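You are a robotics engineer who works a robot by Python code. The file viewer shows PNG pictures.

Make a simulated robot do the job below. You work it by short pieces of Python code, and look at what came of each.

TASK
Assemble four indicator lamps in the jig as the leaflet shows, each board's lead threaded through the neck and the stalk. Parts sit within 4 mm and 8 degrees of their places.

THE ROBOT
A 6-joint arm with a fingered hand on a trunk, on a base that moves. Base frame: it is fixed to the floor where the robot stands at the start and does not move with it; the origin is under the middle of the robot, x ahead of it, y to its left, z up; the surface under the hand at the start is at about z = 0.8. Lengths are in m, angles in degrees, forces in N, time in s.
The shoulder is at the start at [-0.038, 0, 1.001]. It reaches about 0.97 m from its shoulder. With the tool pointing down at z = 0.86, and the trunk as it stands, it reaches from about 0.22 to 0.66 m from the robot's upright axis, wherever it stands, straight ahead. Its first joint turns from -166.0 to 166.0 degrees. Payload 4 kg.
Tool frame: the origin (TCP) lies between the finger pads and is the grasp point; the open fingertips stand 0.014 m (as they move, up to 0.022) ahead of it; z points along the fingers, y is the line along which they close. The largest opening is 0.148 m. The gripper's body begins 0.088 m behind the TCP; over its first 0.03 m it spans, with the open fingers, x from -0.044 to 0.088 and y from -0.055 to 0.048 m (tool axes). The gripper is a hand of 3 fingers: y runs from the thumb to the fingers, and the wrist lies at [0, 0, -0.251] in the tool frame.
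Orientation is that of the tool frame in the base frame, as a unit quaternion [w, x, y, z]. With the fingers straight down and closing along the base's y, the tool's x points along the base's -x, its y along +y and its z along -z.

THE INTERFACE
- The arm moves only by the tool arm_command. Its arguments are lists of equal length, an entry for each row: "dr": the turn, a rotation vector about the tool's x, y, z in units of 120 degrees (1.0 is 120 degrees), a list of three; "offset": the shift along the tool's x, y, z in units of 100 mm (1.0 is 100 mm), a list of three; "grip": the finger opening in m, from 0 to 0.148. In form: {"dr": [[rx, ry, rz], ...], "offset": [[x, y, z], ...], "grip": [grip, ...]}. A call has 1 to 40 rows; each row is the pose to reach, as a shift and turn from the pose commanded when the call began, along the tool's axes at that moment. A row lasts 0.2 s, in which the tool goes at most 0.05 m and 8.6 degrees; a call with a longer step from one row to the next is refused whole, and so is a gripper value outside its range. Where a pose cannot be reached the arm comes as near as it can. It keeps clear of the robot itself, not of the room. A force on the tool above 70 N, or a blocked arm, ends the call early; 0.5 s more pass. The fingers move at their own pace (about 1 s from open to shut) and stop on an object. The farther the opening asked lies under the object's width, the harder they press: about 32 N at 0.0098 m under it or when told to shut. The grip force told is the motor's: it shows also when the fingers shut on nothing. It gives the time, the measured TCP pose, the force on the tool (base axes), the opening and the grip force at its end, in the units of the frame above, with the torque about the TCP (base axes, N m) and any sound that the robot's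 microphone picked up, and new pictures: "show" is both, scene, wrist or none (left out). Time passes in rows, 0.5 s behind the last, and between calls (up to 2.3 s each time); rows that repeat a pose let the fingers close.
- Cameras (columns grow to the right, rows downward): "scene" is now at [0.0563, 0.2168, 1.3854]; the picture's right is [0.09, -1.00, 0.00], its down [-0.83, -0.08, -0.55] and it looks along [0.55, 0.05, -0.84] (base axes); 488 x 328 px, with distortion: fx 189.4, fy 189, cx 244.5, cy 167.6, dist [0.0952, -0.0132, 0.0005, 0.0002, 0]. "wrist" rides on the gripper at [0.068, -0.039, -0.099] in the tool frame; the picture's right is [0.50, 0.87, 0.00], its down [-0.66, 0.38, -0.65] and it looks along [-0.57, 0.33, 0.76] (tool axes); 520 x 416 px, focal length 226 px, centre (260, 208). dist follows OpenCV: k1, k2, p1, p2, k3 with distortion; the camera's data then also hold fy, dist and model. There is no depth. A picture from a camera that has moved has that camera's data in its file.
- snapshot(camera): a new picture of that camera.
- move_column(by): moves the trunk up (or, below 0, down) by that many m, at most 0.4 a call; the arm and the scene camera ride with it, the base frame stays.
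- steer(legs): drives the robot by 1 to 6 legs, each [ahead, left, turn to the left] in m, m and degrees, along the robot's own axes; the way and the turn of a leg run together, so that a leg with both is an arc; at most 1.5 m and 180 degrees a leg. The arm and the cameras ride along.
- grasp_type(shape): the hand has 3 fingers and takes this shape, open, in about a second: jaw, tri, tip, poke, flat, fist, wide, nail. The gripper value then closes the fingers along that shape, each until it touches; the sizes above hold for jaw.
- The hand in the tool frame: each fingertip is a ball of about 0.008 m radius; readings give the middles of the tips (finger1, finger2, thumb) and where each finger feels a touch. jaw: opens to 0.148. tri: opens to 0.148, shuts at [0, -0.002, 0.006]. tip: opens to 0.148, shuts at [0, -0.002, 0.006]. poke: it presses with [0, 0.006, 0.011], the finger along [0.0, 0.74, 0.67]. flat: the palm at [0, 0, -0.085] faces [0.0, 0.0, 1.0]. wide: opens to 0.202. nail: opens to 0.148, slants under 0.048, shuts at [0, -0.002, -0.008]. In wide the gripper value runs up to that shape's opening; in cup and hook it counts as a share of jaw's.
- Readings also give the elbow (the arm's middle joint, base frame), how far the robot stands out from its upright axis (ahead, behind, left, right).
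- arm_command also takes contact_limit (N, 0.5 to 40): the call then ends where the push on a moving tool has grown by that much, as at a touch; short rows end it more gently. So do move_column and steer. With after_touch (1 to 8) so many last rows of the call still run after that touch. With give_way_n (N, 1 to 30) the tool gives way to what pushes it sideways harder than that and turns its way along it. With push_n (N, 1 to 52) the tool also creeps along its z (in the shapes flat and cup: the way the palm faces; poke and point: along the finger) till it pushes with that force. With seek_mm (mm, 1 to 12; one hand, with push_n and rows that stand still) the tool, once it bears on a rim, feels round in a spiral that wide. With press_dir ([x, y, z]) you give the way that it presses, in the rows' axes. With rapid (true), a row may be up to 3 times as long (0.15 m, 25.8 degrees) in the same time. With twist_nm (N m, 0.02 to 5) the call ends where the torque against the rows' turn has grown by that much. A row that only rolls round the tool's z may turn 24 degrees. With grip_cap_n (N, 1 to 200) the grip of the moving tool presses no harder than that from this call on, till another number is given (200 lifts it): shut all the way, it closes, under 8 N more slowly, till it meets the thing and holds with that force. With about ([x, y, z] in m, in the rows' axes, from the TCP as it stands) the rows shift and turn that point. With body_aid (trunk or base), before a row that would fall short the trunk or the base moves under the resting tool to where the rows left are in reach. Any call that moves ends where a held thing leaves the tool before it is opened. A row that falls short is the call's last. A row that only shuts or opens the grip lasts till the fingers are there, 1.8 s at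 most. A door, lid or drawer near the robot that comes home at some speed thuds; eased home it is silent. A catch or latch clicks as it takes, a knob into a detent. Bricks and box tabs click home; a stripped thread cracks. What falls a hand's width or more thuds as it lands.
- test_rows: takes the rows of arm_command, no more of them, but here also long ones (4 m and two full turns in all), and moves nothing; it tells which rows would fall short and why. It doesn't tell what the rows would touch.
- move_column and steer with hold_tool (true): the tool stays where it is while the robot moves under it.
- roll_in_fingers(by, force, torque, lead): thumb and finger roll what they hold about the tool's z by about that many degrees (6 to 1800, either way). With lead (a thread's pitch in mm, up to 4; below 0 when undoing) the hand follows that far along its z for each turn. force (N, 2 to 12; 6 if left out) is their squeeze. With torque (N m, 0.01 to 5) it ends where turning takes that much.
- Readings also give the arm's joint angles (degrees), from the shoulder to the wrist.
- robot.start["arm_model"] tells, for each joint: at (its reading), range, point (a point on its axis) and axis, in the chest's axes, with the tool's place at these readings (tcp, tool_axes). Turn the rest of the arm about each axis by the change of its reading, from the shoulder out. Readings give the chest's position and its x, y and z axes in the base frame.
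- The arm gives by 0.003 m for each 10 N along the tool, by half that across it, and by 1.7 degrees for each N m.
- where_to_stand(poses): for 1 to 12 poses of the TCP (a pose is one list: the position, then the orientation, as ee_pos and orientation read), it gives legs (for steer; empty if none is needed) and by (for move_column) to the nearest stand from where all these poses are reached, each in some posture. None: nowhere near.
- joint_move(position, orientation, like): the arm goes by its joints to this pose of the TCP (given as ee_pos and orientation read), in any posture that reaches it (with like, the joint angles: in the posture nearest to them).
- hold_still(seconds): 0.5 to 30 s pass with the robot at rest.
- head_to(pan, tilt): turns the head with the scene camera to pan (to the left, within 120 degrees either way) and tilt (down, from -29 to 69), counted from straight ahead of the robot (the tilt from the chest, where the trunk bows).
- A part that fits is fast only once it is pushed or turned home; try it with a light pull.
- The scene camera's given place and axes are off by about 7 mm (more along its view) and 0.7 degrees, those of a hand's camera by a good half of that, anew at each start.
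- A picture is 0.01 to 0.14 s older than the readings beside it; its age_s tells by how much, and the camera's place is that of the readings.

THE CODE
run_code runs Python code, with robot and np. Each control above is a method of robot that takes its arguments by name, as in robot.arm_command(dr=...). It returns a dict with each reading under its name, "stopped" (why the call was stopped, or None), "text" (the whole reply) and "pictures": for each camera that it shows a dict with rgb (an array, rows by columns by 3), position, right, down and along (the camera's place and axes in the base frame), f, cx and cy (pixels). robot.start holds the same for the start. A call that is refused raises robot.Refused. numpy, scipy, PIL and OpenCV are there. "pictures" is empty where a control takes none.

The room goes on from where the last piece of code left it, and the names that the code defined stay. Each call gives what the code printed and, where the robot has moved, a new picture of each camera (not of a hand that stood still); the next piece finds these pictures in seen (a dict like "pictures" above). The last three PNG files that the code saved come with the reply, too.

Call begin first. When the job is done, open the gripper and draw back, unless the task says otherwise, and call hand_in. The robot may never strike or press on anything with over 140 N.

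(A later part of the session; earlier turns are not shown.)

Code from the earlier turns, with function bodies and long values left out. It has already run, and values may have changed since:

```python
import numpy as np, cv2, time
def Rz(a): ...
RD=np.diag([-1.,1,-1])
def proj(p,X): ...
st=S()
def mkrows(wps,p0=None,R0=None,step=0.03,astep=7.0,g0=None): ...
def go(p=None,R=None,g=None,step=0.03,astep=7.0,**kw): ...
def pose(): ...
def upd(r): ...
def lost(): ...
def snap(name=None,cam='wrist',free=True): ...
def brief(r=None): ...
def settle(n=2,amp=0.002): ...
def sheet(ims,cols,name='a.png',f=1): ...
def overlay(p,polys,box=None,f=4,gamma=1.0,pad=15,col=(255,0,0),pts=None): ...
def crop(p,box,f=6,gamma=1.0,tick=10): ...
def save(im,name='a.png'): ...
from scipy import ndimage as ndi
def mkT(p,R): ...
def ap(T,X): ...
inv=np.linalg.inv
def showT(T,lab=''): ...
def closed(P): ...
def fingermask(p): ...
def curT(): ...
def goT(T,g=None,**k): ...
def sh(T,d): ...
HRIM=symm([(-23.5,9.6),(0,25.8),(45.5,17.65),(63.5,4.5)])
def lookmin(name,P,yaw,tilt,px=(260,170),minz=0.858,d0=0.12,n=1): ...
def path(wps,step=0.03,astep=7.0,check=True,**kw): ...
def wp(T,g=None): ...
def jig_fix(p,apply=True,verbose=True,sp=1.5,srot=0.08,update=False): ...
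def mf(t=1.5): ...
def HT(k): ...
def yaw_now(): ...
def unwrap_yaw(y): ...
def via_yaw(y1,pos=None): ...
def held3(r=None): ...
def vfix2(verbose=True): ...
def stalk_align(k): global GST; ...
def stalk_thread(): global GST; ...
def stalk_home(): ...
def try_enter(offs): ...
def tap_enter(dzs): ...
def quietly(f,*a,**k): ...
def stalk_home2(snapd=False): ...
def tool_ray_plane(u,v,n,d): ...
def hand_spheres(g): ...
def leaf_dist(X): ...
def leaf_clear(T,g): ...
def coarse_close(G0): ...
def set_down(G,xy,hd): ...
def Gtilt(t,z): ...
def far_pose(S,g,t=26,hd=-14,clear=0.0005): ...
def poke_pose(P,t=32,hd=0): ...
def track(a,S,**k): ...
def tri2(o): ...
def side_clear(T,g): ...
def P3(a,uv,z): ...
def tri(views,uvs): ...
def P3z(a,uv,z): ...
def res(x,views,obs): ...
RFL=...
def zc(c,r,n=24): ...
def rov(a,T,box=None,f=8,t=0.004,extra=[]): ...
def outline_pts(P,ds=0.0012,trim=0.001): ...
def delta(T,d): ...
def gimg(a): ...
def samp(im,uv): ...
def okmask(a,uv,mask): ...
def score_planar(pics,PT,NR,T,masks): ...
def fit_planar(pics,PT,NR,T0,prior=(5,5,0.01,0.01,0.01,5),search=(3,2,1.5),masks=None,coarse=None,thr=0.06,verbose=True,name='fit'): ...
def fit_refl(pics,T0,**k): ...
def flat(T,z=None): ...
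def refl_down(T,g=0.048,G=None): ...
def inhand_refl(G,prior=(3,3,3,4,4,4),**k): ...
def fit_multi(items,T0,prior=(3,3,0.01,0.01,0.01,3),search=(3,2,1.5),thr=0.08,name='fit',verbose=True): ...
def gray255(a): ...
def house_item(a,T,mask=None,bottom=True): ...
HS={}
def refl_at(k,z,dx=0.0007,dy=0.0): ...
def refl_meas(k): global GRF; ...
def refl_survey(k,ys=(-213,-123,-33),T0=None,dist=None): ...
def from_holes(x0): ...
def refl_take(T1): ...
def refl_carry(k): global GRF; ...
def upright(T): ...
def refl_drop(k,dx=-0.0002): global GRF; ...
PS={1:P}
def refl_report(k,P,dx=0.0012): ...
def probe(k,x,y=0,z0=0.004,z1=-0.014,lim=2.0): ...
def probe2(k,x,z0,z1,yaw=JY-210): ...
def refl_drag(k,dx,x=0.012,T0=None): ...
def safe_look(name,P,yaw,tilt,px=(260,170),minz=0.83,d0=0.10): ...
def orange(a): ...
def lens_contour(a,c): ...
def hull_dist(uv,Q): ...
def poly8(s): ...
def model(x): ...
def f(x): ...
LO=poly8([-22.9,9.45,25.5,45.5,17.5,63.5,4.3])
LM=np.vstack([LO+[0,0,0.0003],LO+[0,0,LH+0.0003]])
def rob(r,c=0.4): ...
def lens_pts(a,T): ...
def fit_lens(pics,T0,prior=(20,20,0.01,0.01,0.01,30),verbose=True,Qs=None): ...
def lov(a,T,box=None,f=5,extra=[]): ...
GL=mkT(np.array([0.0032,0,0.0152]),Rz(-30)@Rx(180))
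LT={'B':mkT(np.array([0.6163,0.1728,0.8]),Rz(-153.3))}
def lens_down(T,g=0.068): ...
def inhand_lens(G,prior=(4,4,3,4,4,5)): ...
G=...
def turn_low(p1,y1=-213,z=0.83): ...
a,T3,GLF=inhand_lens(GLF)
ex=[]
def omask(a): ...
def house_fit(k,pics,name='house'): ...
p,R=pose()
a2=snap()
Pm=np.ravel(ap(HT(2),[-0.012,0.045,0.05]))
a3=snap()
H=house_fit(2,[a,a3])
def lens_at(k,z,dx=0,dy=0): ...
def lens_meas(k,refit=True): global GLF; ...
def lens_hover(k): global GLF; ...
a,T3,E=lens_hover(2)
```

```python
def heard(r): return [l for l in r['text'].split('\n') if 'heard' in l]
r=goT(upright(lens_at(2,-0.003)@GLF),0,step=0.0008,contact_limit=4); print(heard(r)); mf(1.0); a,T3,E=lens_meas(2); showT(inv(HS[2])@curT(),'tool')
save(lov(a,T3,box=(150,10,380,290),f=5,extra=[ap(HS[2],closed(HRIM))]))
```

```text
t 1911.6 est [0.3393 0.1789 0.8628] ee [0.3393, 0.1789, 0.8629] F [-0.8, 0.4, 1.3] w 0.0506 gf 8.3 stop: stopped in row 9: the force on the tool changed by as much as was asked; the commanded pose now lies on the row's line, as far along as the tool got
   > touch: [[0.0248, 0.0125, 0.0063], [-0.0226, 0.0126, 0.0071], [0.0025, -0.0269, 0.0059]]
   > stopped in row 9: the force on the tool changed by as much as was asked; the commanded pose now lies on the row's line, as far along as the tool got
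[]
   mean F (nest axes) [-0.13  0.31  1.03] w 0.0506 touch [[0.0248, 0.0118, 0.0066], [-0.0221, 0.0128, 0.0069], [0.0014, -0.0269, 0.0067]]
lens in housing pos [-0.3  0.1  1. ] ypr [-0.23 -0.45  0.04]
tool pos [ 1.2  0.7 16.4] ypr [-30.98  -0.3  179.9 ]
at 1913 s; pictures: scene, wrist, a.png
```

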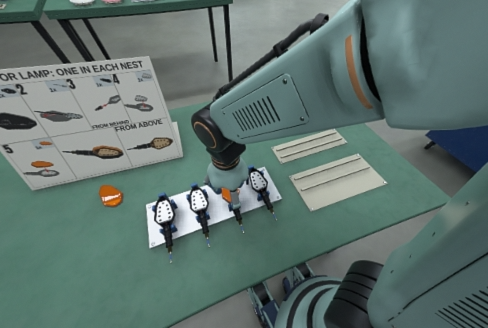

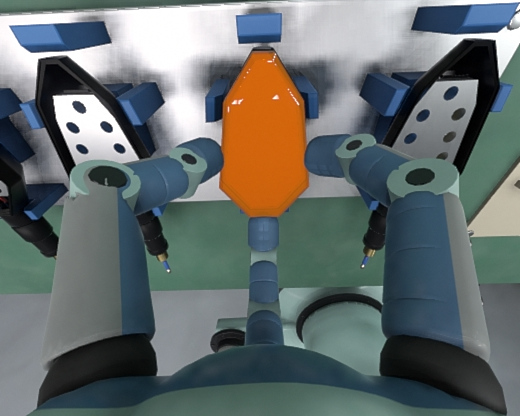

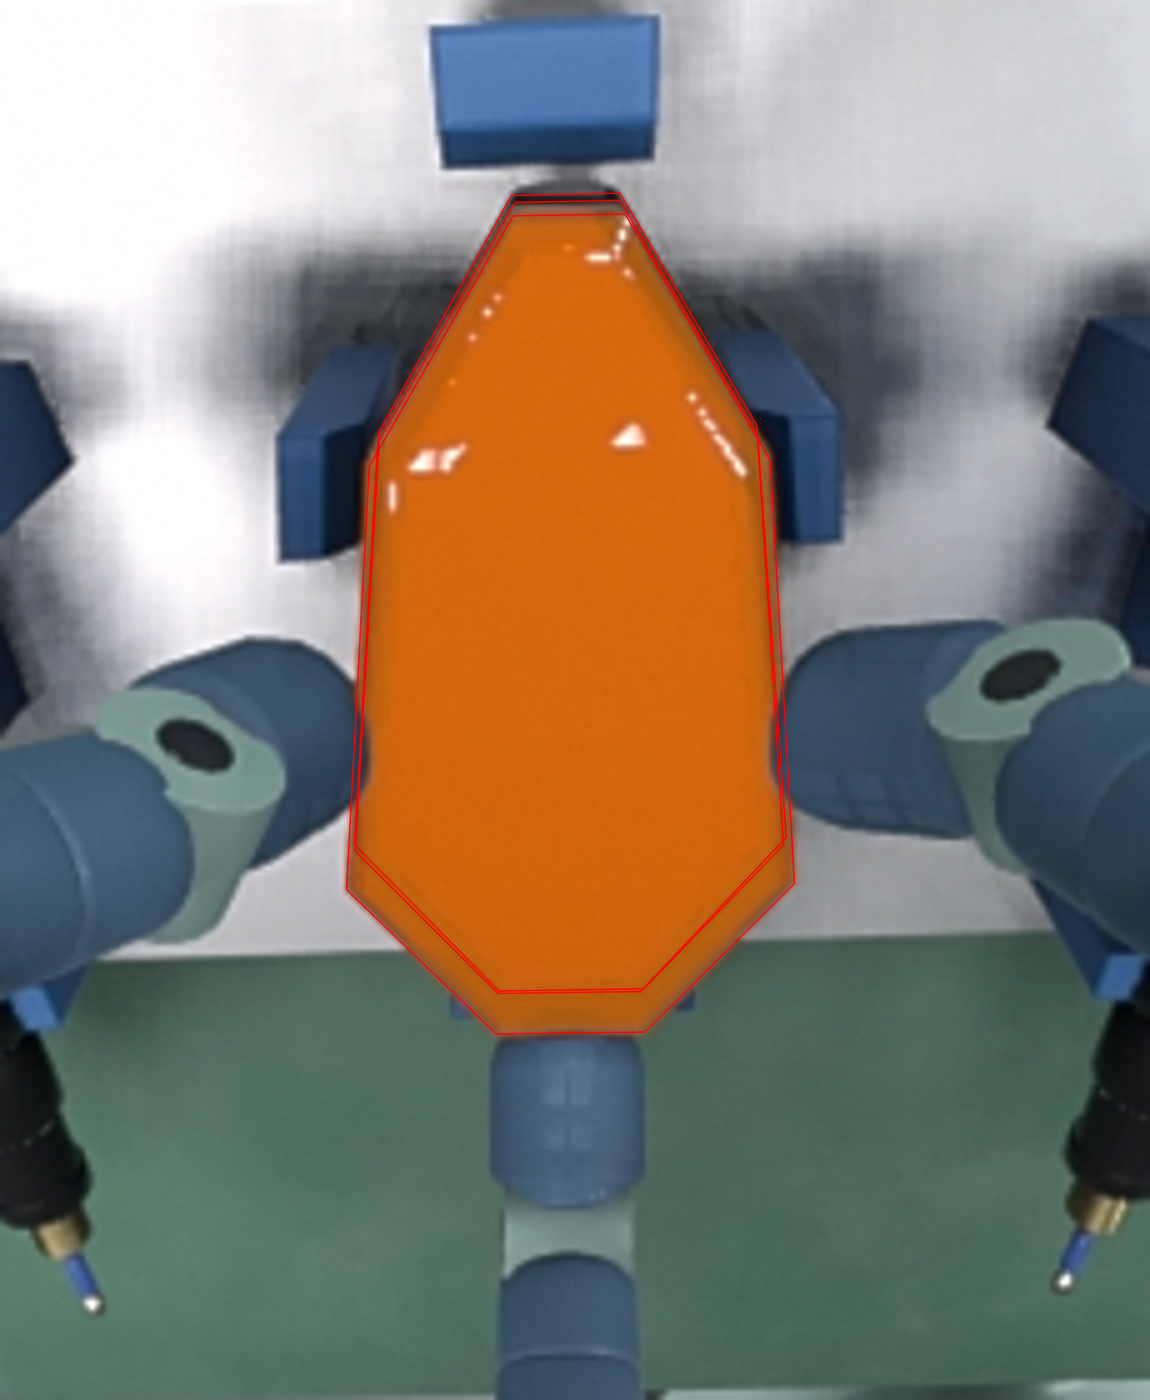

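```python
z=[[0,0,0]]
r=robot.arm_command(dr=z*8,offset=z*8,grip=[0]*8,push_n=10); lost(); upd(r); brief(r); print(heard(r))
a,T3,E=lens_meas(2); showT(inv(HS[2])@curT(),'tool')
save(lov(a,T3,box=(150,10,380,290),f=4,extra=[ap(HS[2],closed(HRIM))]))
```

```text
t 1914.4 est [0.3397 0.1776 0.8624] ee [0.3397, 0.1776, 0.8624] F [-0.5, 0.0, 9.7] w 0.0515 gf 8.6 stop: None
   > mean force: [-0.39, 0.13, 8.6]
   > touch: [[0.0252, 0.0118, 0.0048], [-0.0222, 0.0124, 0.0091], [0.0016, -0.0271, 0.0045]]
   > heard: snap
['heard: snap']
lens in housing pos [0.3 0.1 1.5] ypr [ 0.01 -0.98 -0.04]
tool pos [ 1.7  0.7 16. ] ypr [-30.97  -0.15 179.83]
at 1914 s; pictures: scene, wrist, a.png
```

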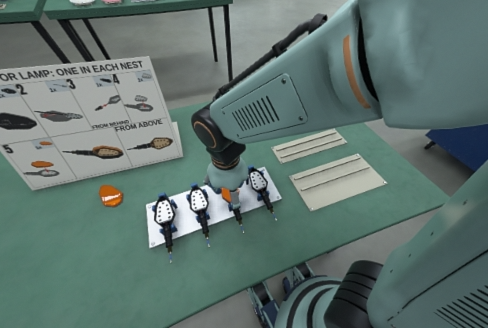

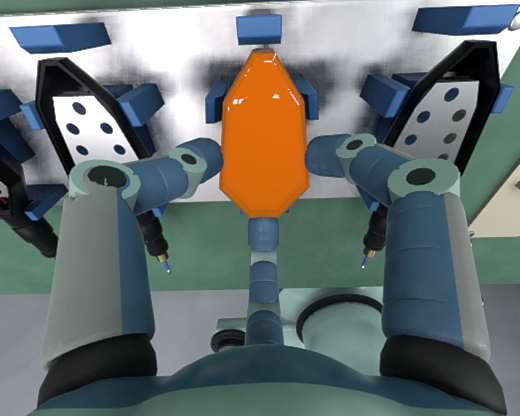

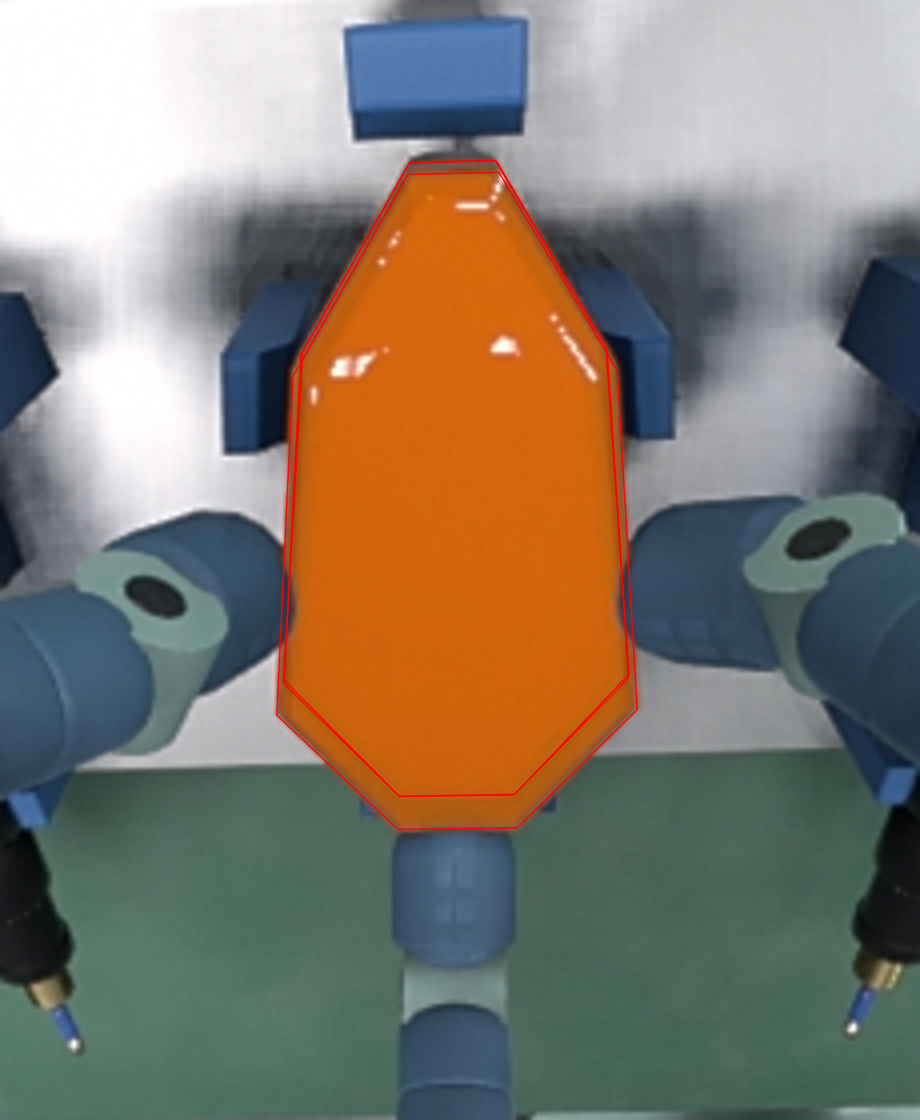

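```python
def lens_pull(k,h=0.004):
    T0=curT(); i0=crop(snap(),(215,20,315,110),f=8)
    p,R=pose(); go(p+[0,0,0.0025],R,0,step=0.001,quiet=True); 
    go(p+[0,0,0.0025+h],R,0,step=0.001,contact_limit=3,quiet=True); r=robot.hold_still(seconds=3); print('lifted: F',r.get('mean force'),r['contact_force'],r['ee_pos'])
    a,T3,E=lens_meas(k); i1=crop(a,(215,20,315,110),f=8)
    sc=robot.snapshot(camera='scene')['pictures']['scene']
    r=goT(upright(lens_at(k,-0.002)@GLF),0,step=0.0008,contact_limit=2.5,quiet=True); print(heard(r)); a,T3,E=lens_meas(k)
    return [i0,i1],sc
ims,sc=lens_pull(2); sheet(ims,2)
```

```text
lifted: F [0.09, 0.05, -0.64] [0.6, -0.2, -1.0] [0.3401, 0.1776, 0.864]
lens in housing pos [0.1 0.1 2.6] ypr [-0.26 -0.54  0.7 ]
t 1920.6 est [0.3401 0.1776 0.8635] ee [0.3401, 0.1776, 0.8636] F [-0.7, -1.0, 0.3] w 0.05 gf 8.2 stop: stopped in row 3: the force on the tool changed by as much as was asked; the commanded pose now lies on the row's line, as far along as the tool got
   > touch: [[0.0244, 0.0127, 0.0072], [-0.021, 0.0119, 0.0041], [0.002, -0.0272, 0.0065]]
   > stopped in row 3: the force on the tool changed by as much as was asked; the commanded pose now lies on the row's line, as far along as the tool got
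[]
lens in housing pos [0.3 0.1 2.3] ypr [-0.21 -0.43  0.82]
at 1921 s; pictures: scene, wrist, a.png
```

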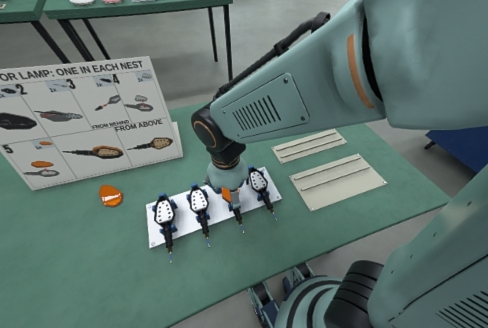

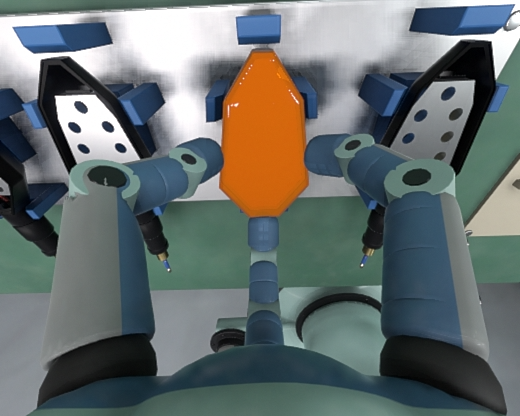

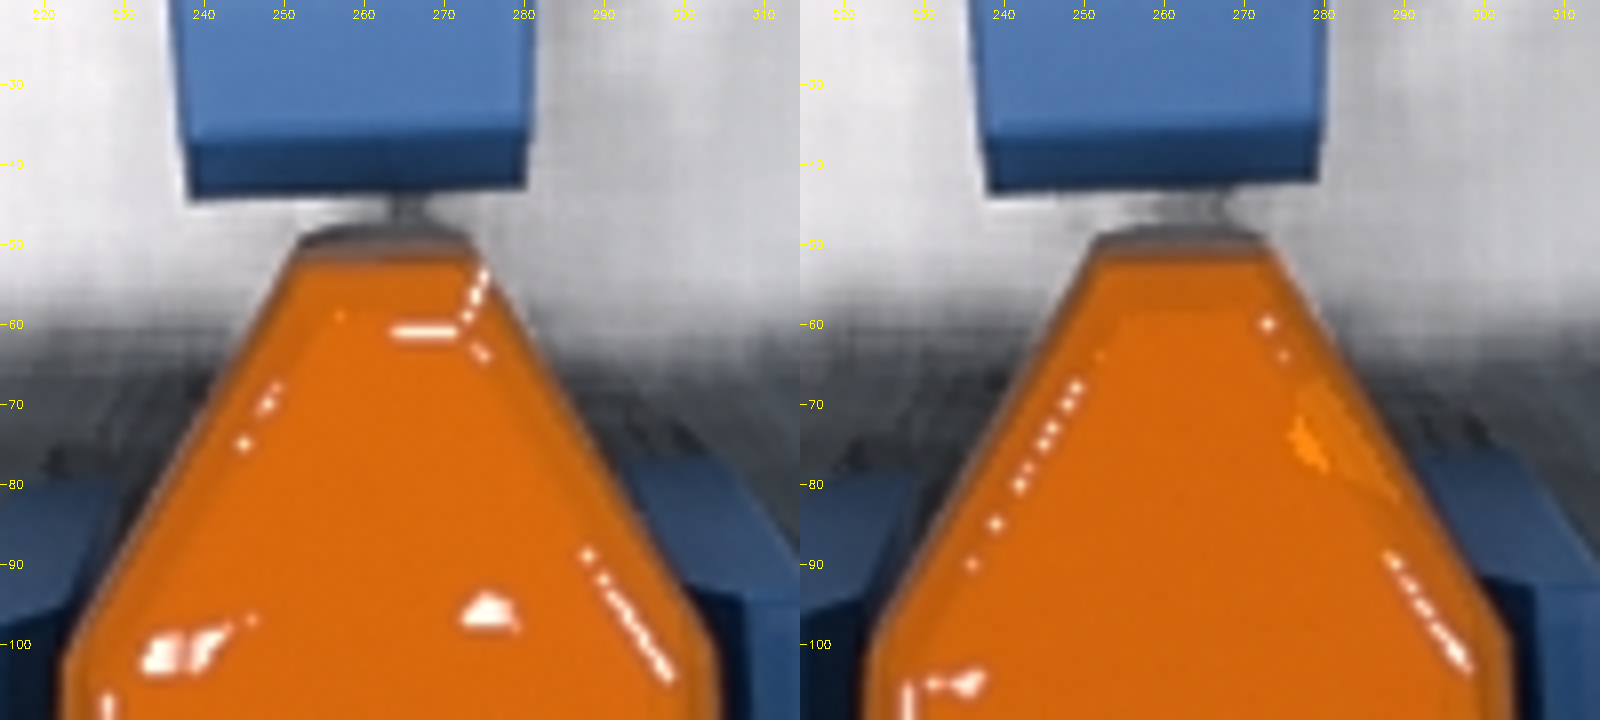

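```python
z=[[0,0,0]]
r=robot.arm_command(dr=z*6,offset=z*6,grip=[0]*6,push_n=3); lost(); upd(r); brief(r); a,T3,E=lens_meas(2)
def lens_release(k):
    p,R=pose(); path([(p+[0,0,0.0008],R,0)],quiet=True); p,R=pose()
    path([(p,R,g) for g in (0.054,0.058,0.064)],quiet=True); go(p+[0,0,0.03],R,0.064,step=0.008,quiet=True); st.frozen=False
    a=snap(); jig_fix(a,verbose=False); T=fit_lens([a],lens_at(k,0),prior=(4,4,3,3,3,4)); showT(inv(HT(k))@T,'lens in nominal housing'); return a,T
a,T=lens_release(2)
C=np.ravel(ap(HT(2),[0.01,0,0])); go(np.r_[pose()[0][:2],0.91],None,0.148,quiet=True); via_yaw(-123)
b=lookmin('side',C,-123,-10,(260,170),minz=0.872,n=0); jig_fix(b)
T=fit_lens([a,b],lens_at(2,0),prior=(4,4,3,3,3,4)); showT(inv(HT(2))@T,'lens in nominal housing')
save(crop(b,(120,100,350,240),f=8,gamma=0.7))
```

```text
t 1922.1 est [0.34   0.1778 0.8644] ee [0.34, 0.1778, 0.8644] F [0.8, 0.9, 3.7] w 0.0499 gf 8.0 stop: None
   > mean force: [0.29, 0.13, 2.53]
   > touch: [[0.0247, 0.0124, 0.0054], [-0.0223, 0.0127, 0.0054], [0.0015, -0.027, 0.006]]
lens in housing pos [0.2 0.2 2.2] ypr [-0.17 -0.27  0.94]
lens [ 0.07  0.2   1.35  0.23  0.13 -0.13] n [263] med 0.09 p90 0.35 sd [0.05 0.06 0.12 0.41 0.54 0.08]
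lens in nominal housing pos [-0.5 -0.1  1.4] ypr [-1.13  0.13  0.23]
side dist 0.174
jig_fix [ 0.11  0.58 -0.26 -0.04 -0.16 -0.01] n 147 med 0.14 sd [0.34 0.21 0.37]
lens [-0.47  0.53  0.    1.23  0.36 -0.32] n [263, 238] med 0.21 p90 0.51 sd [0.04 0.05 0.07 0.18 0.13 0.09]
lens in nominal housing pos [-1.1  0.3  0. ] ypr [-1.32  0.36  1.23]
at 1929 s; pictures: scene, wrist, a.png
```

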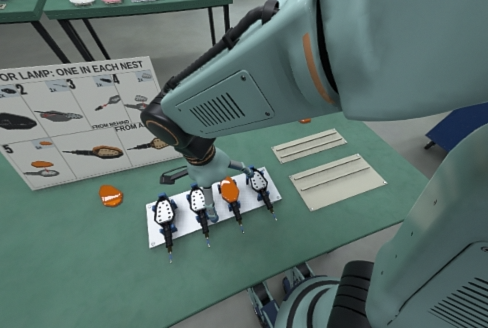

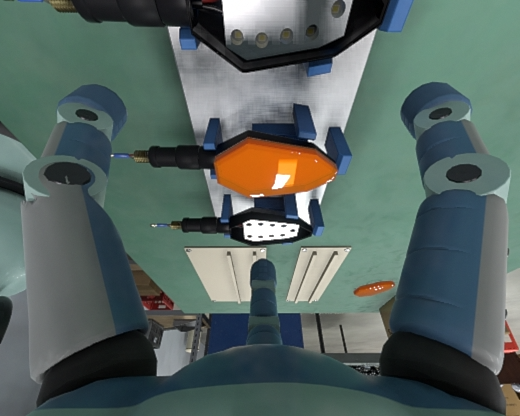

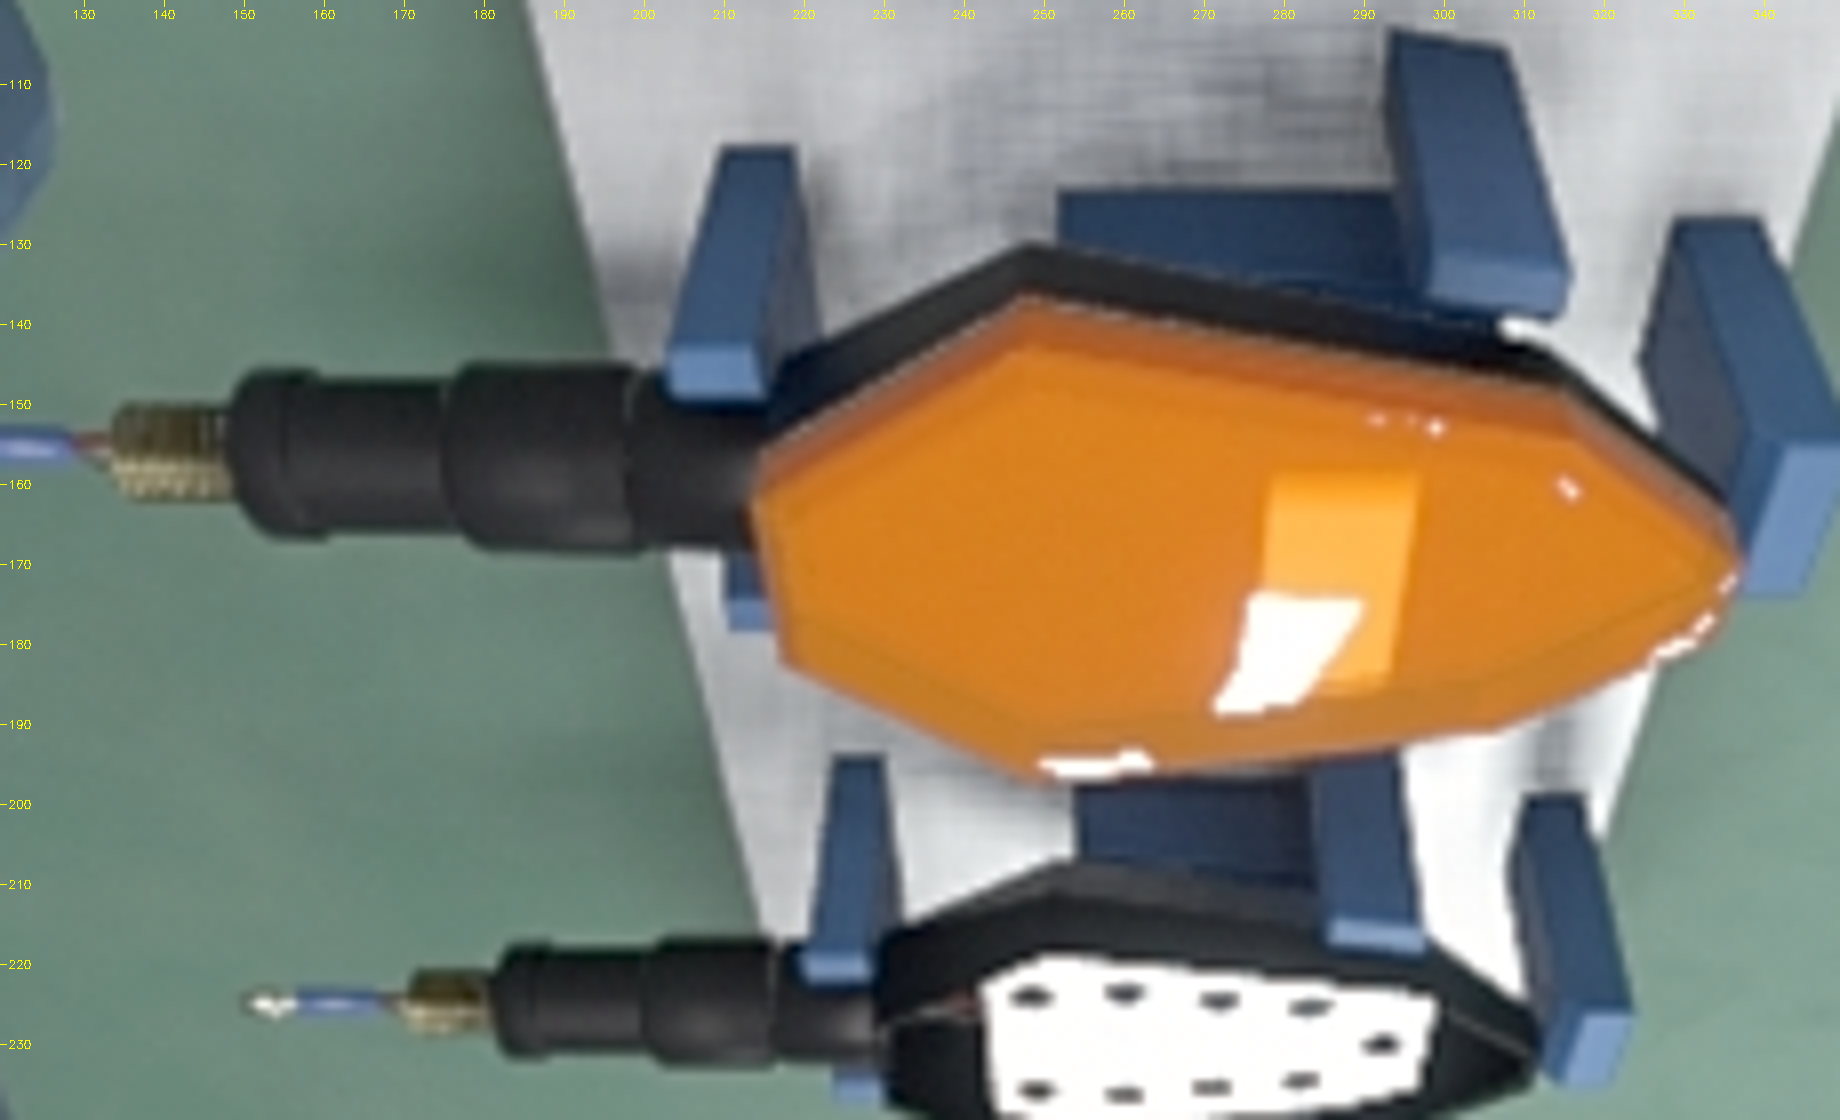

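```python
go(np.array([0.42,0.12,0.93]),Rz(-70)@RD,0.1,quiet=True)
go(np.array([0.56,-0.12,0.93]),Rz(-50)@RD,0.148,quiet=True); snap(); settle(1); a=snap()
def find_lenses(a,minarea=400):
    r=a['rgb'].astype(np.float32); m=ndi.binary_fill_holes(ndi.binary_closing((r[...,0]-r[...,1])>30)); lab,n=ndi.label(m); out=[]
    for i in range(1,n+1):
        v,u=np.nonzero(lab==i)
        if len(u)<minarea: continue
        P=np.array([P3z(a,(uu,vv),0.805) for uu,vv in zip(u[::5],v[::5])]); c=P.mean(0); U,S,Vt=np.linalg.svd(P[:,:2]-c[:2],full_matrices=False); h=np.degrees(np.arctan2(Vt[0,1],Vt[0,0]))
        best=None
        for hh in (h,h+180):
            T0=mkT(np.r_[c[:2]-0.016*np.array([np.cos(np.radians(hh)),np.sin(np.radians(hh))]),0.8],Rz(hh))
            try:
                T=fit_lens([a],T0,verbose=False); e=np.percentile(np.abs(hull_dist(proj(a,ap(T,LM)),lens_pts(a,T))),80)
            except Exception as ex: continue
            if best is None or e<best[0]: best=(e,T)
        if best: showT(best[1],'lens err %.2f area %d'%(best[0],len(u))); out.append(best[1])
    return out
Ls=find_lenses(a); save(overlay(a,[ap(T,closed(LO)) for T in Ls],box=(0,0,520,416),f=3))
```

```text
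lens err 0.18 area 2704 pos [ 560.  -235.7  800. ] ypr [46.36  0.    0.  ]
lens err 0.14 area 1907 pos [ 660.6 -112.1  800. ] ypr [60.49  0.    0.  ]
at 1935 s; pictures: scene, wrist, a.png
```

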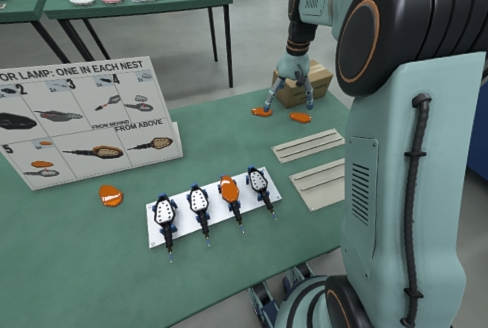

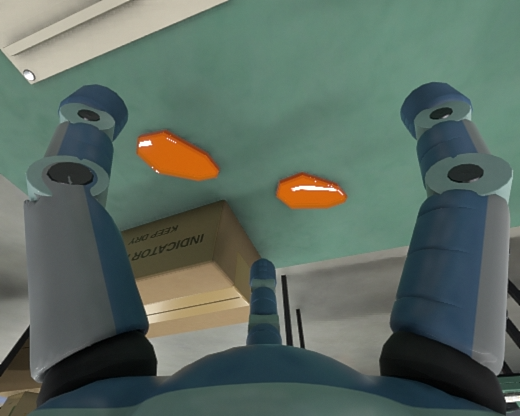

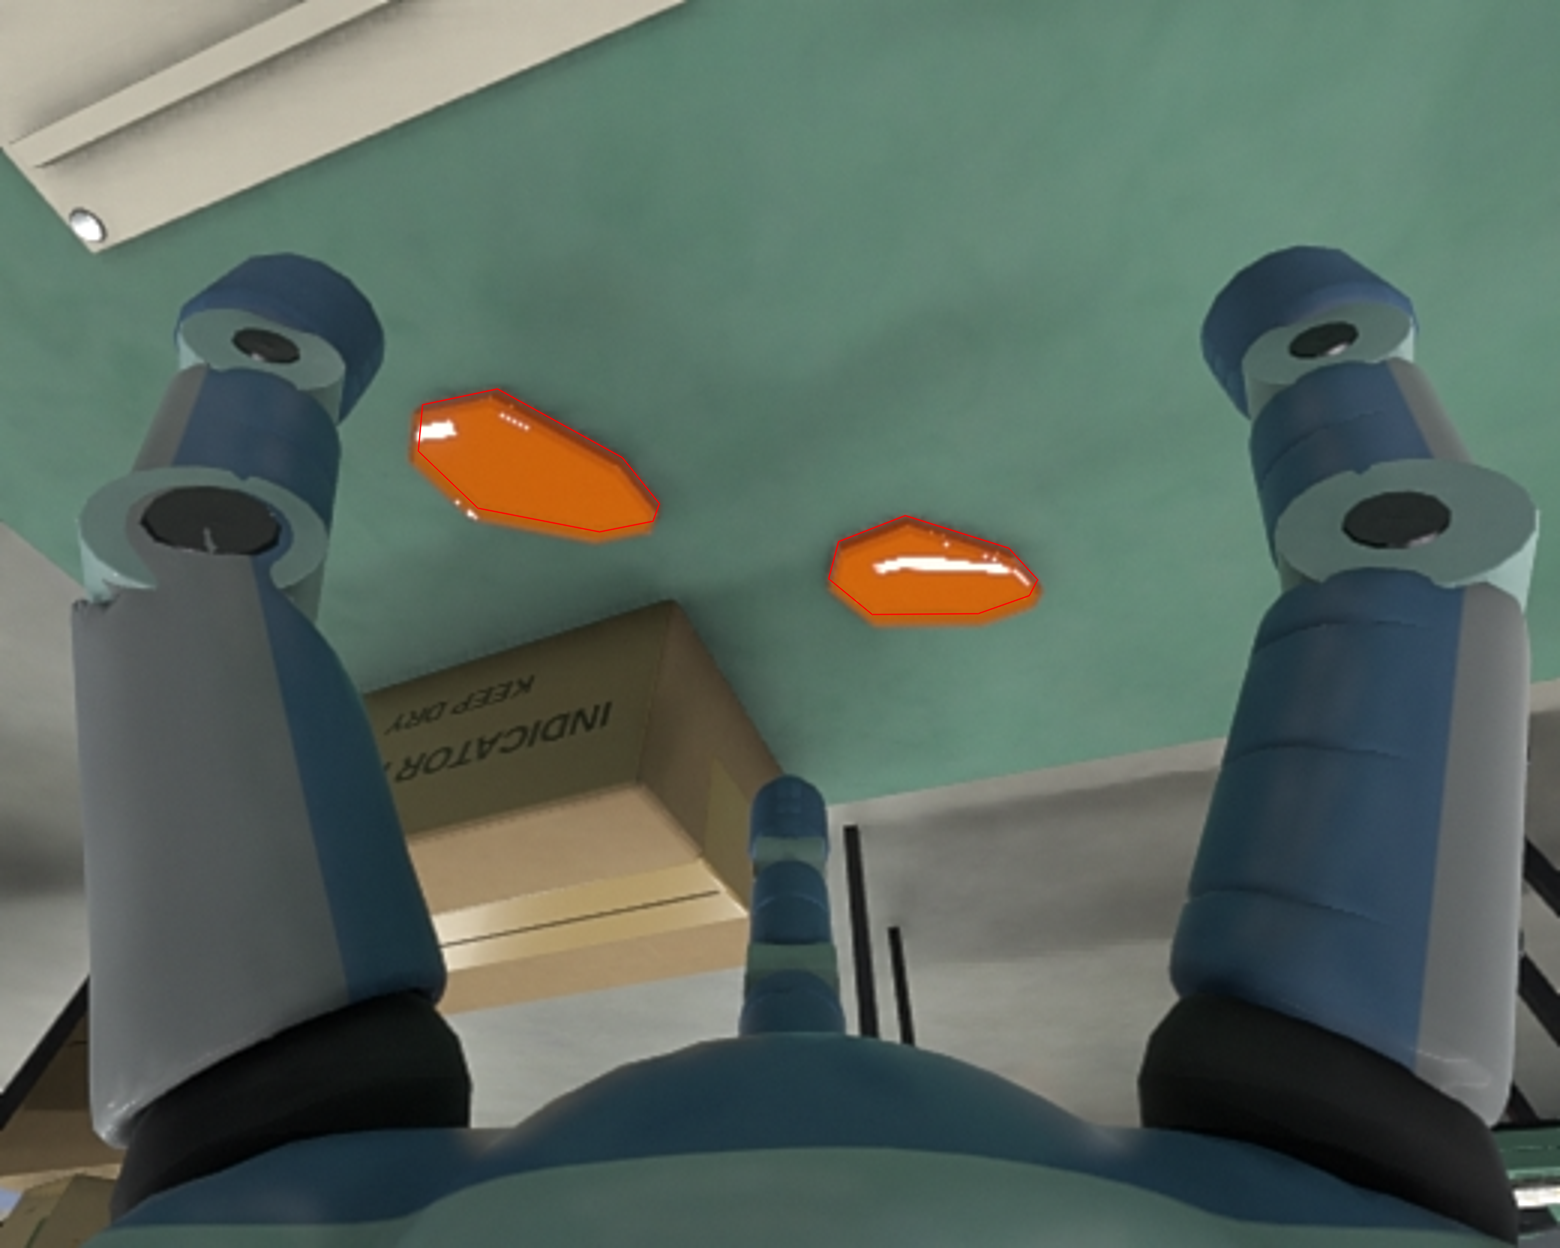

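```python
LT['D'],LT['C']=Ls
b0=P3z(a,(674/3,600/3),0.8); b1=P3z(a,(366/3,693/3),0.8); b2=P3z(a,(783/3,775/3),0.8); print(b0,b1,b2)
for z in (0.86,0.87,0.88,0.89,0.90): print(z,P3z(a,(638/3,783/3),z).round(4))
bu=(b1-b0)/np.linalg.norm(b1-b0); bv=np.cross([0,0,1],bu); print(bu,bv)
def box_clear(T,g,h=0.10):
    S=hand_spheres(g); X=ap(T,S[:,:3])-b0; u=np.clip(X@bu,0,0.25); v=np.clip(X@bv,0,0.2); w=np.clip(X[:,2],0,h)
    d=np.linalg.norm(X-u[:,None]*bu-v[:,None]*bv-w[:,None]*np.array([0,0,1]),axis=1)-S[:,3]; i=d.argmin(); return round(d[i]*1e3,1),(S[i]*1e3).round()
for n in 'DC':
    Tg=LT[n]@GL; print(n,[box_clear(sh(Tg,(0,0,dz)),0.068) for dz in (0,0.03,0.06)])
    print(robot.test_rows(**mkrows([wp(sh(Tg,(0,0,0.06)),0.068),wp(Tg,0.068)],step=0.05,astep=8.5))['text'][:300])
print((hand_spheres(0.068)*1e3).round())
```

```text
[ 0.6465 -0.2022  0.8   ] [ 0.6476 -0.3684  0.8   ] [ 0.7794 -0.2004  0.8   ]
0.86 [ 0.687  -0.2304  0.86  ]
0.87 [ 0.6751 -0.2224  0.87  ]
0.88 [ 0.6631 -0.2143  0.88  ]
0.89 [ 0.6512 -0.2062  0.89  ]
0.9 [ 0.6393 -0.1982  0.9   ]
[ 0.0067 -1.      0.    ] [ 1.      0.0067 -0.    ]
D [(np.float64(9.4), array([ 55.,  31., -32.,  14.])), (np.float64(9.4), array([ 55.,  31., -32.,  14.])), (np.float64(10.5), array([ 55.,  31., -32.,  14.]))]
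every row is in reach
fingertips at the last pose, as now bent (base frame): [[0.643, -0.252, 0.809], [0.507, -0.292, 0.81], [0.54, -0.154, 0.81]]
C [(np.float64(27.1), array([-55.,  31., -32.,  14.])), (np.float64(27.1), array([-55.,  31., -32.,  14.])), (np.float64(27.7), array([-55.,  31., -32.,  14.]))]
every row is in reach
fingertips at the last pose, as now bent (base frame): [[0.745, -0.108, 0.81], [0.623, -0.18, 0.81], [0.621, -0.038, 0.81]]
[[  36.   21.    6.    9.]
 [  37.   21.    2.   10.]
 [  37.   21.   -1.   10.]
 [  38.   22.   -5.   10.]
 [  38.   22.   -8.   11.]
 [  38.   22.   -8.   11.]
 [  42.   24.  -14.   12.]
 [  46.   27.  -20.   12.]
 [  50.   29.  -26.   13.]
 [  55.   31.  -32.   14.]
 [  55.   31.  -32.   14.]
 [  50.   29.  -46.   14.]
 [  45.   26.  -61.   15.]
 [  40.   23.  -76.   16.]
 [  35.   20.  -90.   16.]
 [ -36.   21.    6.    9.]
 [ -37.   21.    2.   10.]
 [ -37.   21.   -1.   10.]
 [ -38.   22.   -5.   10.]
 [ -38.   22.   -8.   11.]
 [ -38.   22.   -8.   11.]
 [ -42.   24.  -14.   12.]
 [ -46.   27.  -20.   12.]
 [ -50.   29.  -26.   13.]
 [ -55.   31.  -32.   14.]
 [ -55.   31.  -32.   14.]
 [ -50.   29.  -46.   14.]
 [ -45.   26.  -61.   15.]
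 [ -40.   23.  -76.   16.]
 [ -35.   20.  -90.   16.]
 [  -0.  -42.    6.    9.]
 [  -0.  -42.    2.   10.]
 [  -0.  -43.   -1.   10.]
 [  -0.  -44.   -5.   10.]
 [  -0.  -44.   -8.   11.]
 [  -0.  -44.   -8.   11.]
 [  -0.  -49.  -14.   12.]
 [  -0.  -54.  -20.   12.]
 [  -0.  -58.  -26.   13.]
 [  -0.  -63.  -32.   14.]
 [  -0.  -63.  -32.   14.]
 [  -0.  -57.  -46.   14.]
 [  -0.  -52.  -61.   15.]
 [  -0.  -46.  -76.   16.]
 [  -0.  -40.  -90.   16.]
 [   0.    0. -110.   55.]
 [   0.    0. -130.   55.]
 [   0.    0. -150.   55.]
 [   0.    0. -170.   55.]
 [   0.    0. -190.   55.]
 [   0.    0. -210.   55.]
 [   0.    0. -230.   55.]
 [   0.    0. -250.   55.]
 [   0.    0. -270.   55.]
 [   0.    0. -290.   55.]
 [  70.  -40. -115.   30.]
 [  55.  -30. -150.   30.]]
at 1935 s; pictures: scene, wrist
```

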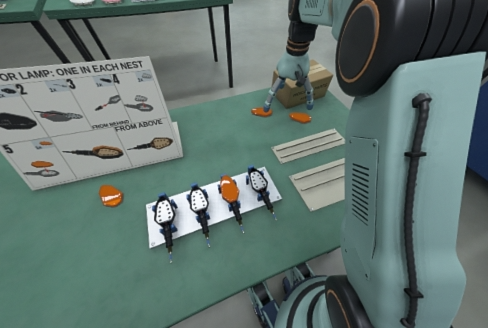

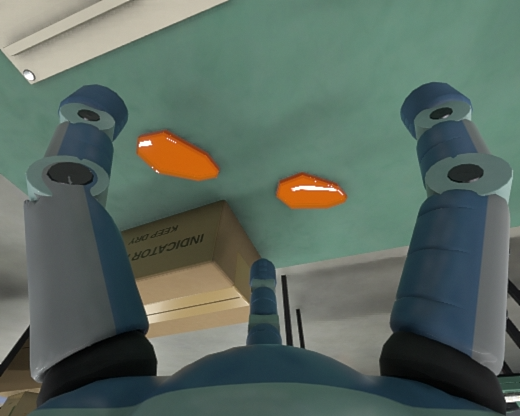

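```python
go(np.array([0.60,-0.08,0.93]),Rz(-110)@RD,0.068,quiet=True)
Tg=LT['C']@GL; go(Tg[:3,3]+[-0.015,0.015,0.10],Tg[:3,:3],0.068,quiet=True)
def lens_take(T,g=0.068):
    a,T2=lens_down(T,g); G=inv(T2)@curT()
    go(g=0.058,quiet=True); r=go(g=0,grip_cap_n=8,quiet=True)
    if not held3(): r=go(g=0,grip_cap_n=8,quiet=True)
    print(r['fingertips'],r.get('touch')); a,T3,G=inhand_lens(G); assert held3()
    p,R=pose(); r=go(p+[0,0,0.008],R,0,step=0.003,quiet=True); a,T3,G=inhand_lens(G)
    st.r=robot.hold_still(seconds=1.5); print(st.r.get('touch'),st.r['width']); a,T3,G=inhand_lens(G); assert held3()
    return a,T3,G
a,T3,GLF=lens_take(LT['C']); save(lov(a,T3,box=(130,20,400,290),f=3))
```

```text
lens [ 0.2  -0.45 -0.   -0.   -0.   -0.17] n [337] med 0.17 p90 0.3 sd [0.04 0.04 0.01 0.01 0.01 0.07]
lens pos [ 661.1 -112.1  800. ] ypr [60.32 -0.   -0.  ]
lens [-0.1   0.59 -0.   -0.   -0.   -0.19] n [366] med 0.19 p90 0.41 sd [0.04 0.04 0.01 0.01 0.01 0.06]
t 1944.3 est [ 0.6627 -0.1108  0.8154] ee [0.6627, -0.1108, 0.8155] F [-0.9, 0.8, -0.5] w 0.0676 gf 0.1 stop: stopped in row 6: the force on the tool changed by as much as was asked; the commanded pose now lies on the row's line, as far along as the tool got
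   > touch: [-, [-0.0386, 0.0178, 0.0158], -]
   > stopped in row 6: the force on the tool changed by as much as was asked; the commanded pose now lies on the row's line, as far along as the tool got
lens [-0.13 -0.33 -0.26 -0.   -0.    0.14] n [374] med 0.16 p90 0.32 sd [0.04 0.04 0.07 0.01 0.01 0.06]
tool in lens pos [ 3.3 -0.1 16.1] ypr [-30.19  -0.12 179.74]
[[0.0289, 0.0173, 0.0061], [-0.0276, 0.016, 0.0064], [-0.0006, -0.0324, 0.0059]] [[0.0248, 0.0117, 0.0062], [-0.023, 0.0133, 0.0054], [0.0026, -0.0275, 0.0069]]
lens [ 0.22 -0.84  0.31 -0.75 -0.96  0.09] n [286] med 0.1 p90 0.39 sd [0.04 0.05 0.09 0.29 0.32 0.06]
   tool in lens pos [ 3.4  0.5 15.8] ypr [-30.27   1.09 179.91]
lens [-0.04 -0.02 -0.   -0.15 -0.15 -0.14] n [288] med 0.12 p90 0.41 sd [0.04 0.04 0.09 0.29 0.32 0.06]
   tool in lens pos [ 3.5  0.5 15.8] ypr [-30.13   1.29 179.96]
[[0.0246, 0.012, 0.0071], [-0.0231, 0.0129, 0.0061], [0.0019, -0.0275, 0.0072]] 0.0491
lens [ 0.15  0.09 -0.1   0.33  0.34  0.32] n [291] med 0.1 p90 0.34 sd [0.04 0.04 0.08 0.29 0.32 0.06]
   tool in lens pos [ 3.2  0.5 15.9] ypr [-30.45   0.84 179.85]
at 1949 s; pictures: scene, wrist, a.png
```

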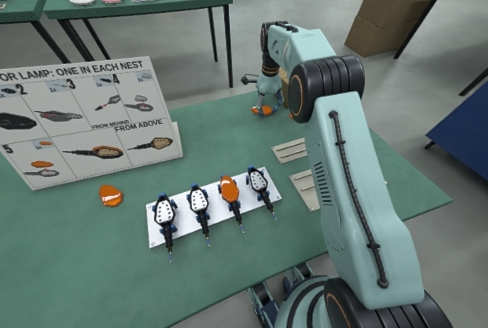

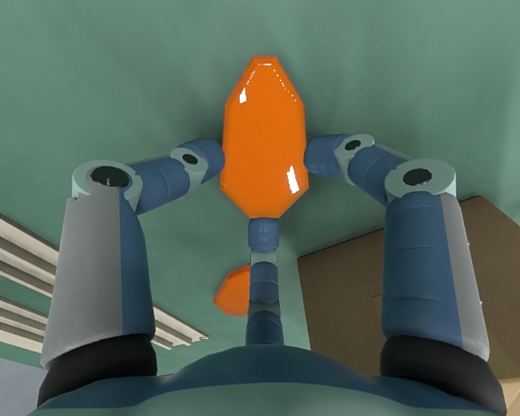

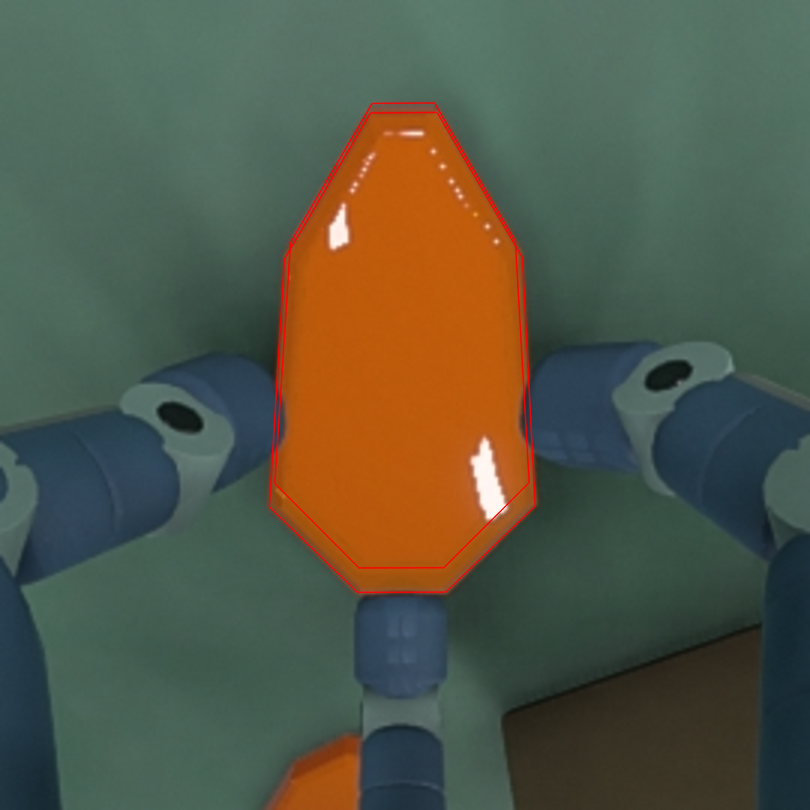

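```python
turn_low([0.56,0.0]); a,T3,GLF=inhand_lens(GLF); assert held3()
p,R=pose(); T1=lens_at(1,0.032)@GLF
path([(np.array([0.52,0.04,0.893]),R,0),wp(T1,0)],step=0.018,quiet=True)
a,T3,E=lens_hover(1); save(lov(a,T3,box=(150,10,380,290),f=4,extra=[ap(HS[1],closed(HRIM))]))
```

```text
lens [ 0.28  0.03 -0.18 -0.02  0.64 -0.05] n [294] med 0.09 p90 0.33 sd [0.04 0.04 0.08 0.28 0.32 0.06]
   tool in lens pos [ 2.8  0.5 16.1] ypr [ -30.4     0.3  -179.81]
lens [-0.08 -0.02 -0.24  0.58  1.38  0.04] n [230] med 0.09 p90 0.31 sd [0.05 0.04 0.08 0.29 0.39 0.06]
   tool in lens pos [ 2.4  0.6 16.4] ypr [ -30.43   -1.19 -179.62]
jig_fix [ 1.69 -0.3   1.21  0.   -0.   -0.05] n 306 med 0.34 sd [0.09 0.11 0.25]
lens in housing pos [0.5 0.3 8.4] ypr [-0.07 -0.11  0.22]
lens in housing pos [0.2 0.5 4.6] ypr [-0.13 -0.12  0.19]
at 1962 s; pictures: scene, wrist, a.png
```

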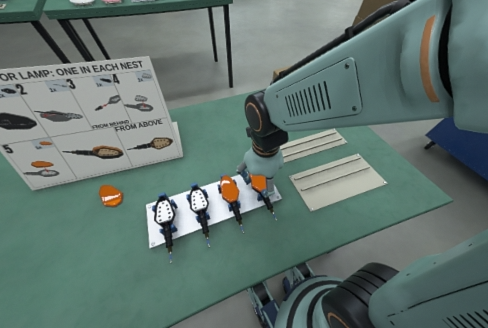

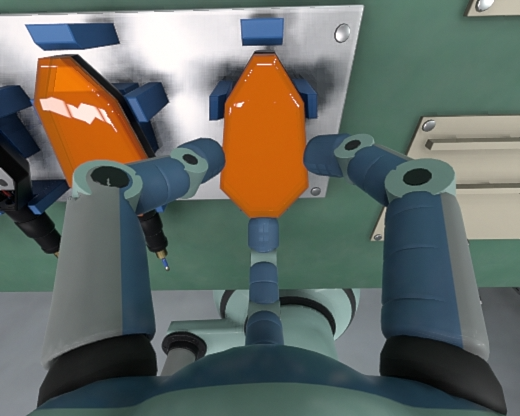

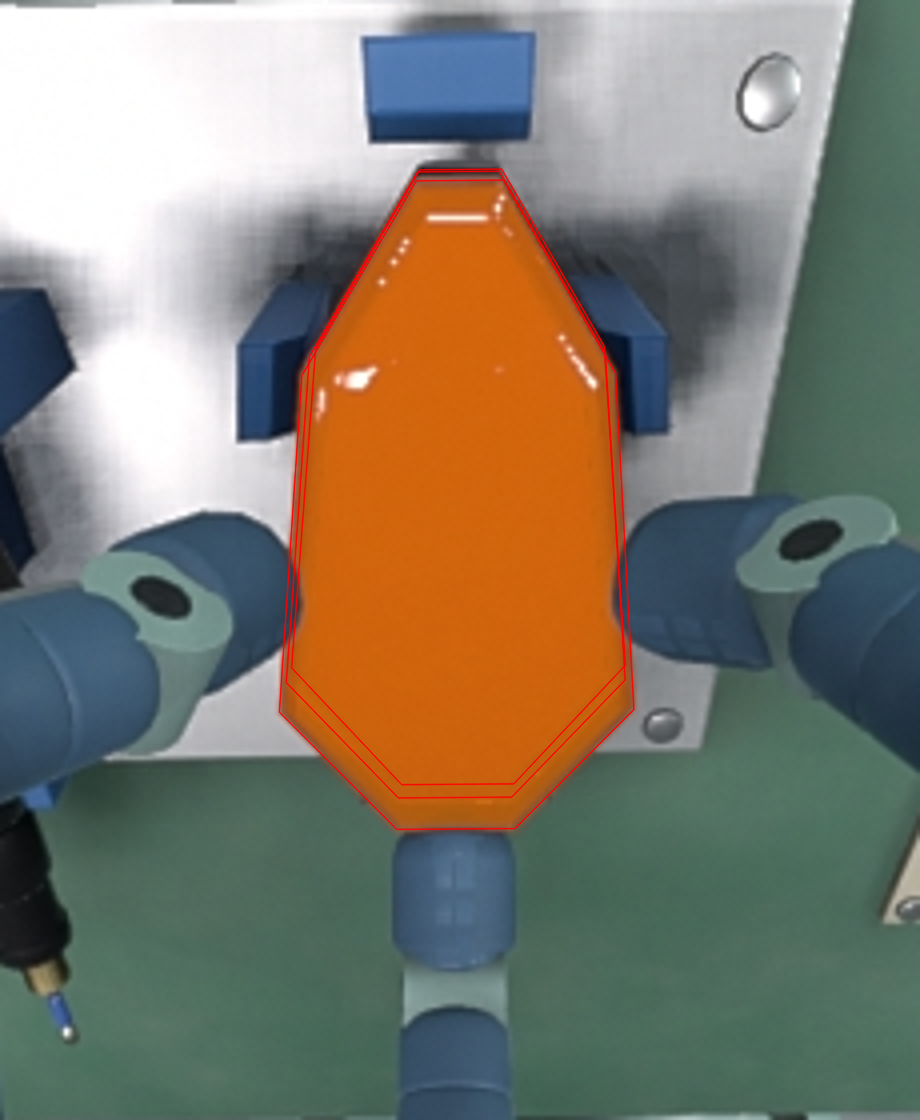

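```python
def lens_seat(k,dx=0.0004):
    r=goT(upright(lens_at(k,-0.003,dx)@GLF),0,step=0.0008,contact_limit=3.5,quiet=True); print(heard(r)); sn=bool(heard(r)); a,T3,E=lens_meas(k)
    if abs(E[0,3])>0.0012 or abs(E[1,3])>0.001 or E[2,3]>0.0028: print('CHECK'); return a,T3,sn
    z=[[0,0,0]]
    r=robot.arm_command(dr=z*8,offset=z*8,grip=[0]*8,push_n=10); lost(); upd(r); brief(r); sn=sn or 'snap' in r['text']
    a,T3,E=lens_meas(k); return a,T3,sn
a,T3,sn=lens_seat(1); print(sn); save(lov(a,T3,box=(150,10,380,290),f=4,extra=[ap(HS[1],closed(HRIM))]))
```

```text
t 1964.6 est [0.3362 0.0881 0.8635] ee [0.3362, 0.0881, 0.8636] F [1.7, 1.1, 3.0] w 0.0498 gf 7.8 stop: stopped in row 8: the force on the tool changed by as much as was asked; the commanded pose now lies on the row's line, as far along as the tool got
   > touch: [[0.025, 0.012, 0.007], [-0.0218, 0.0124, 0.0061], [0.0026, -0.0267, 0.0059]]
   > heard: snap
   > stopped in row 8: the force on the tool changed by as much as was asked; the commanded pose now lies on the row's line, as far along as the tool got
['heard: snap']
lens in housing pos [0.5 0.1 1.3] ypr [-0.07 -0.38 -0.24]
t 1966.3 est [0.3358 0.088  0.8636] ee [0.3358, 0.088, 0.8636] F [0.5, 0.3, 9.0] w 0.0512 gf 8.6 stop: None
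   > mean force: [0.78, 0.09, 8.21]
   > touch: [[0.0262, 0.0114, 0.0064], [-0.0224, 0.0139, 0.0081], [0.0017, -0.0274, 0.0062]]
lens in housing pos [0.4 0.2 1.2] ypr [ 0.3  -1.01 -0.03]
True
at 1966 s; pictures: scene, wrist, a.png
```

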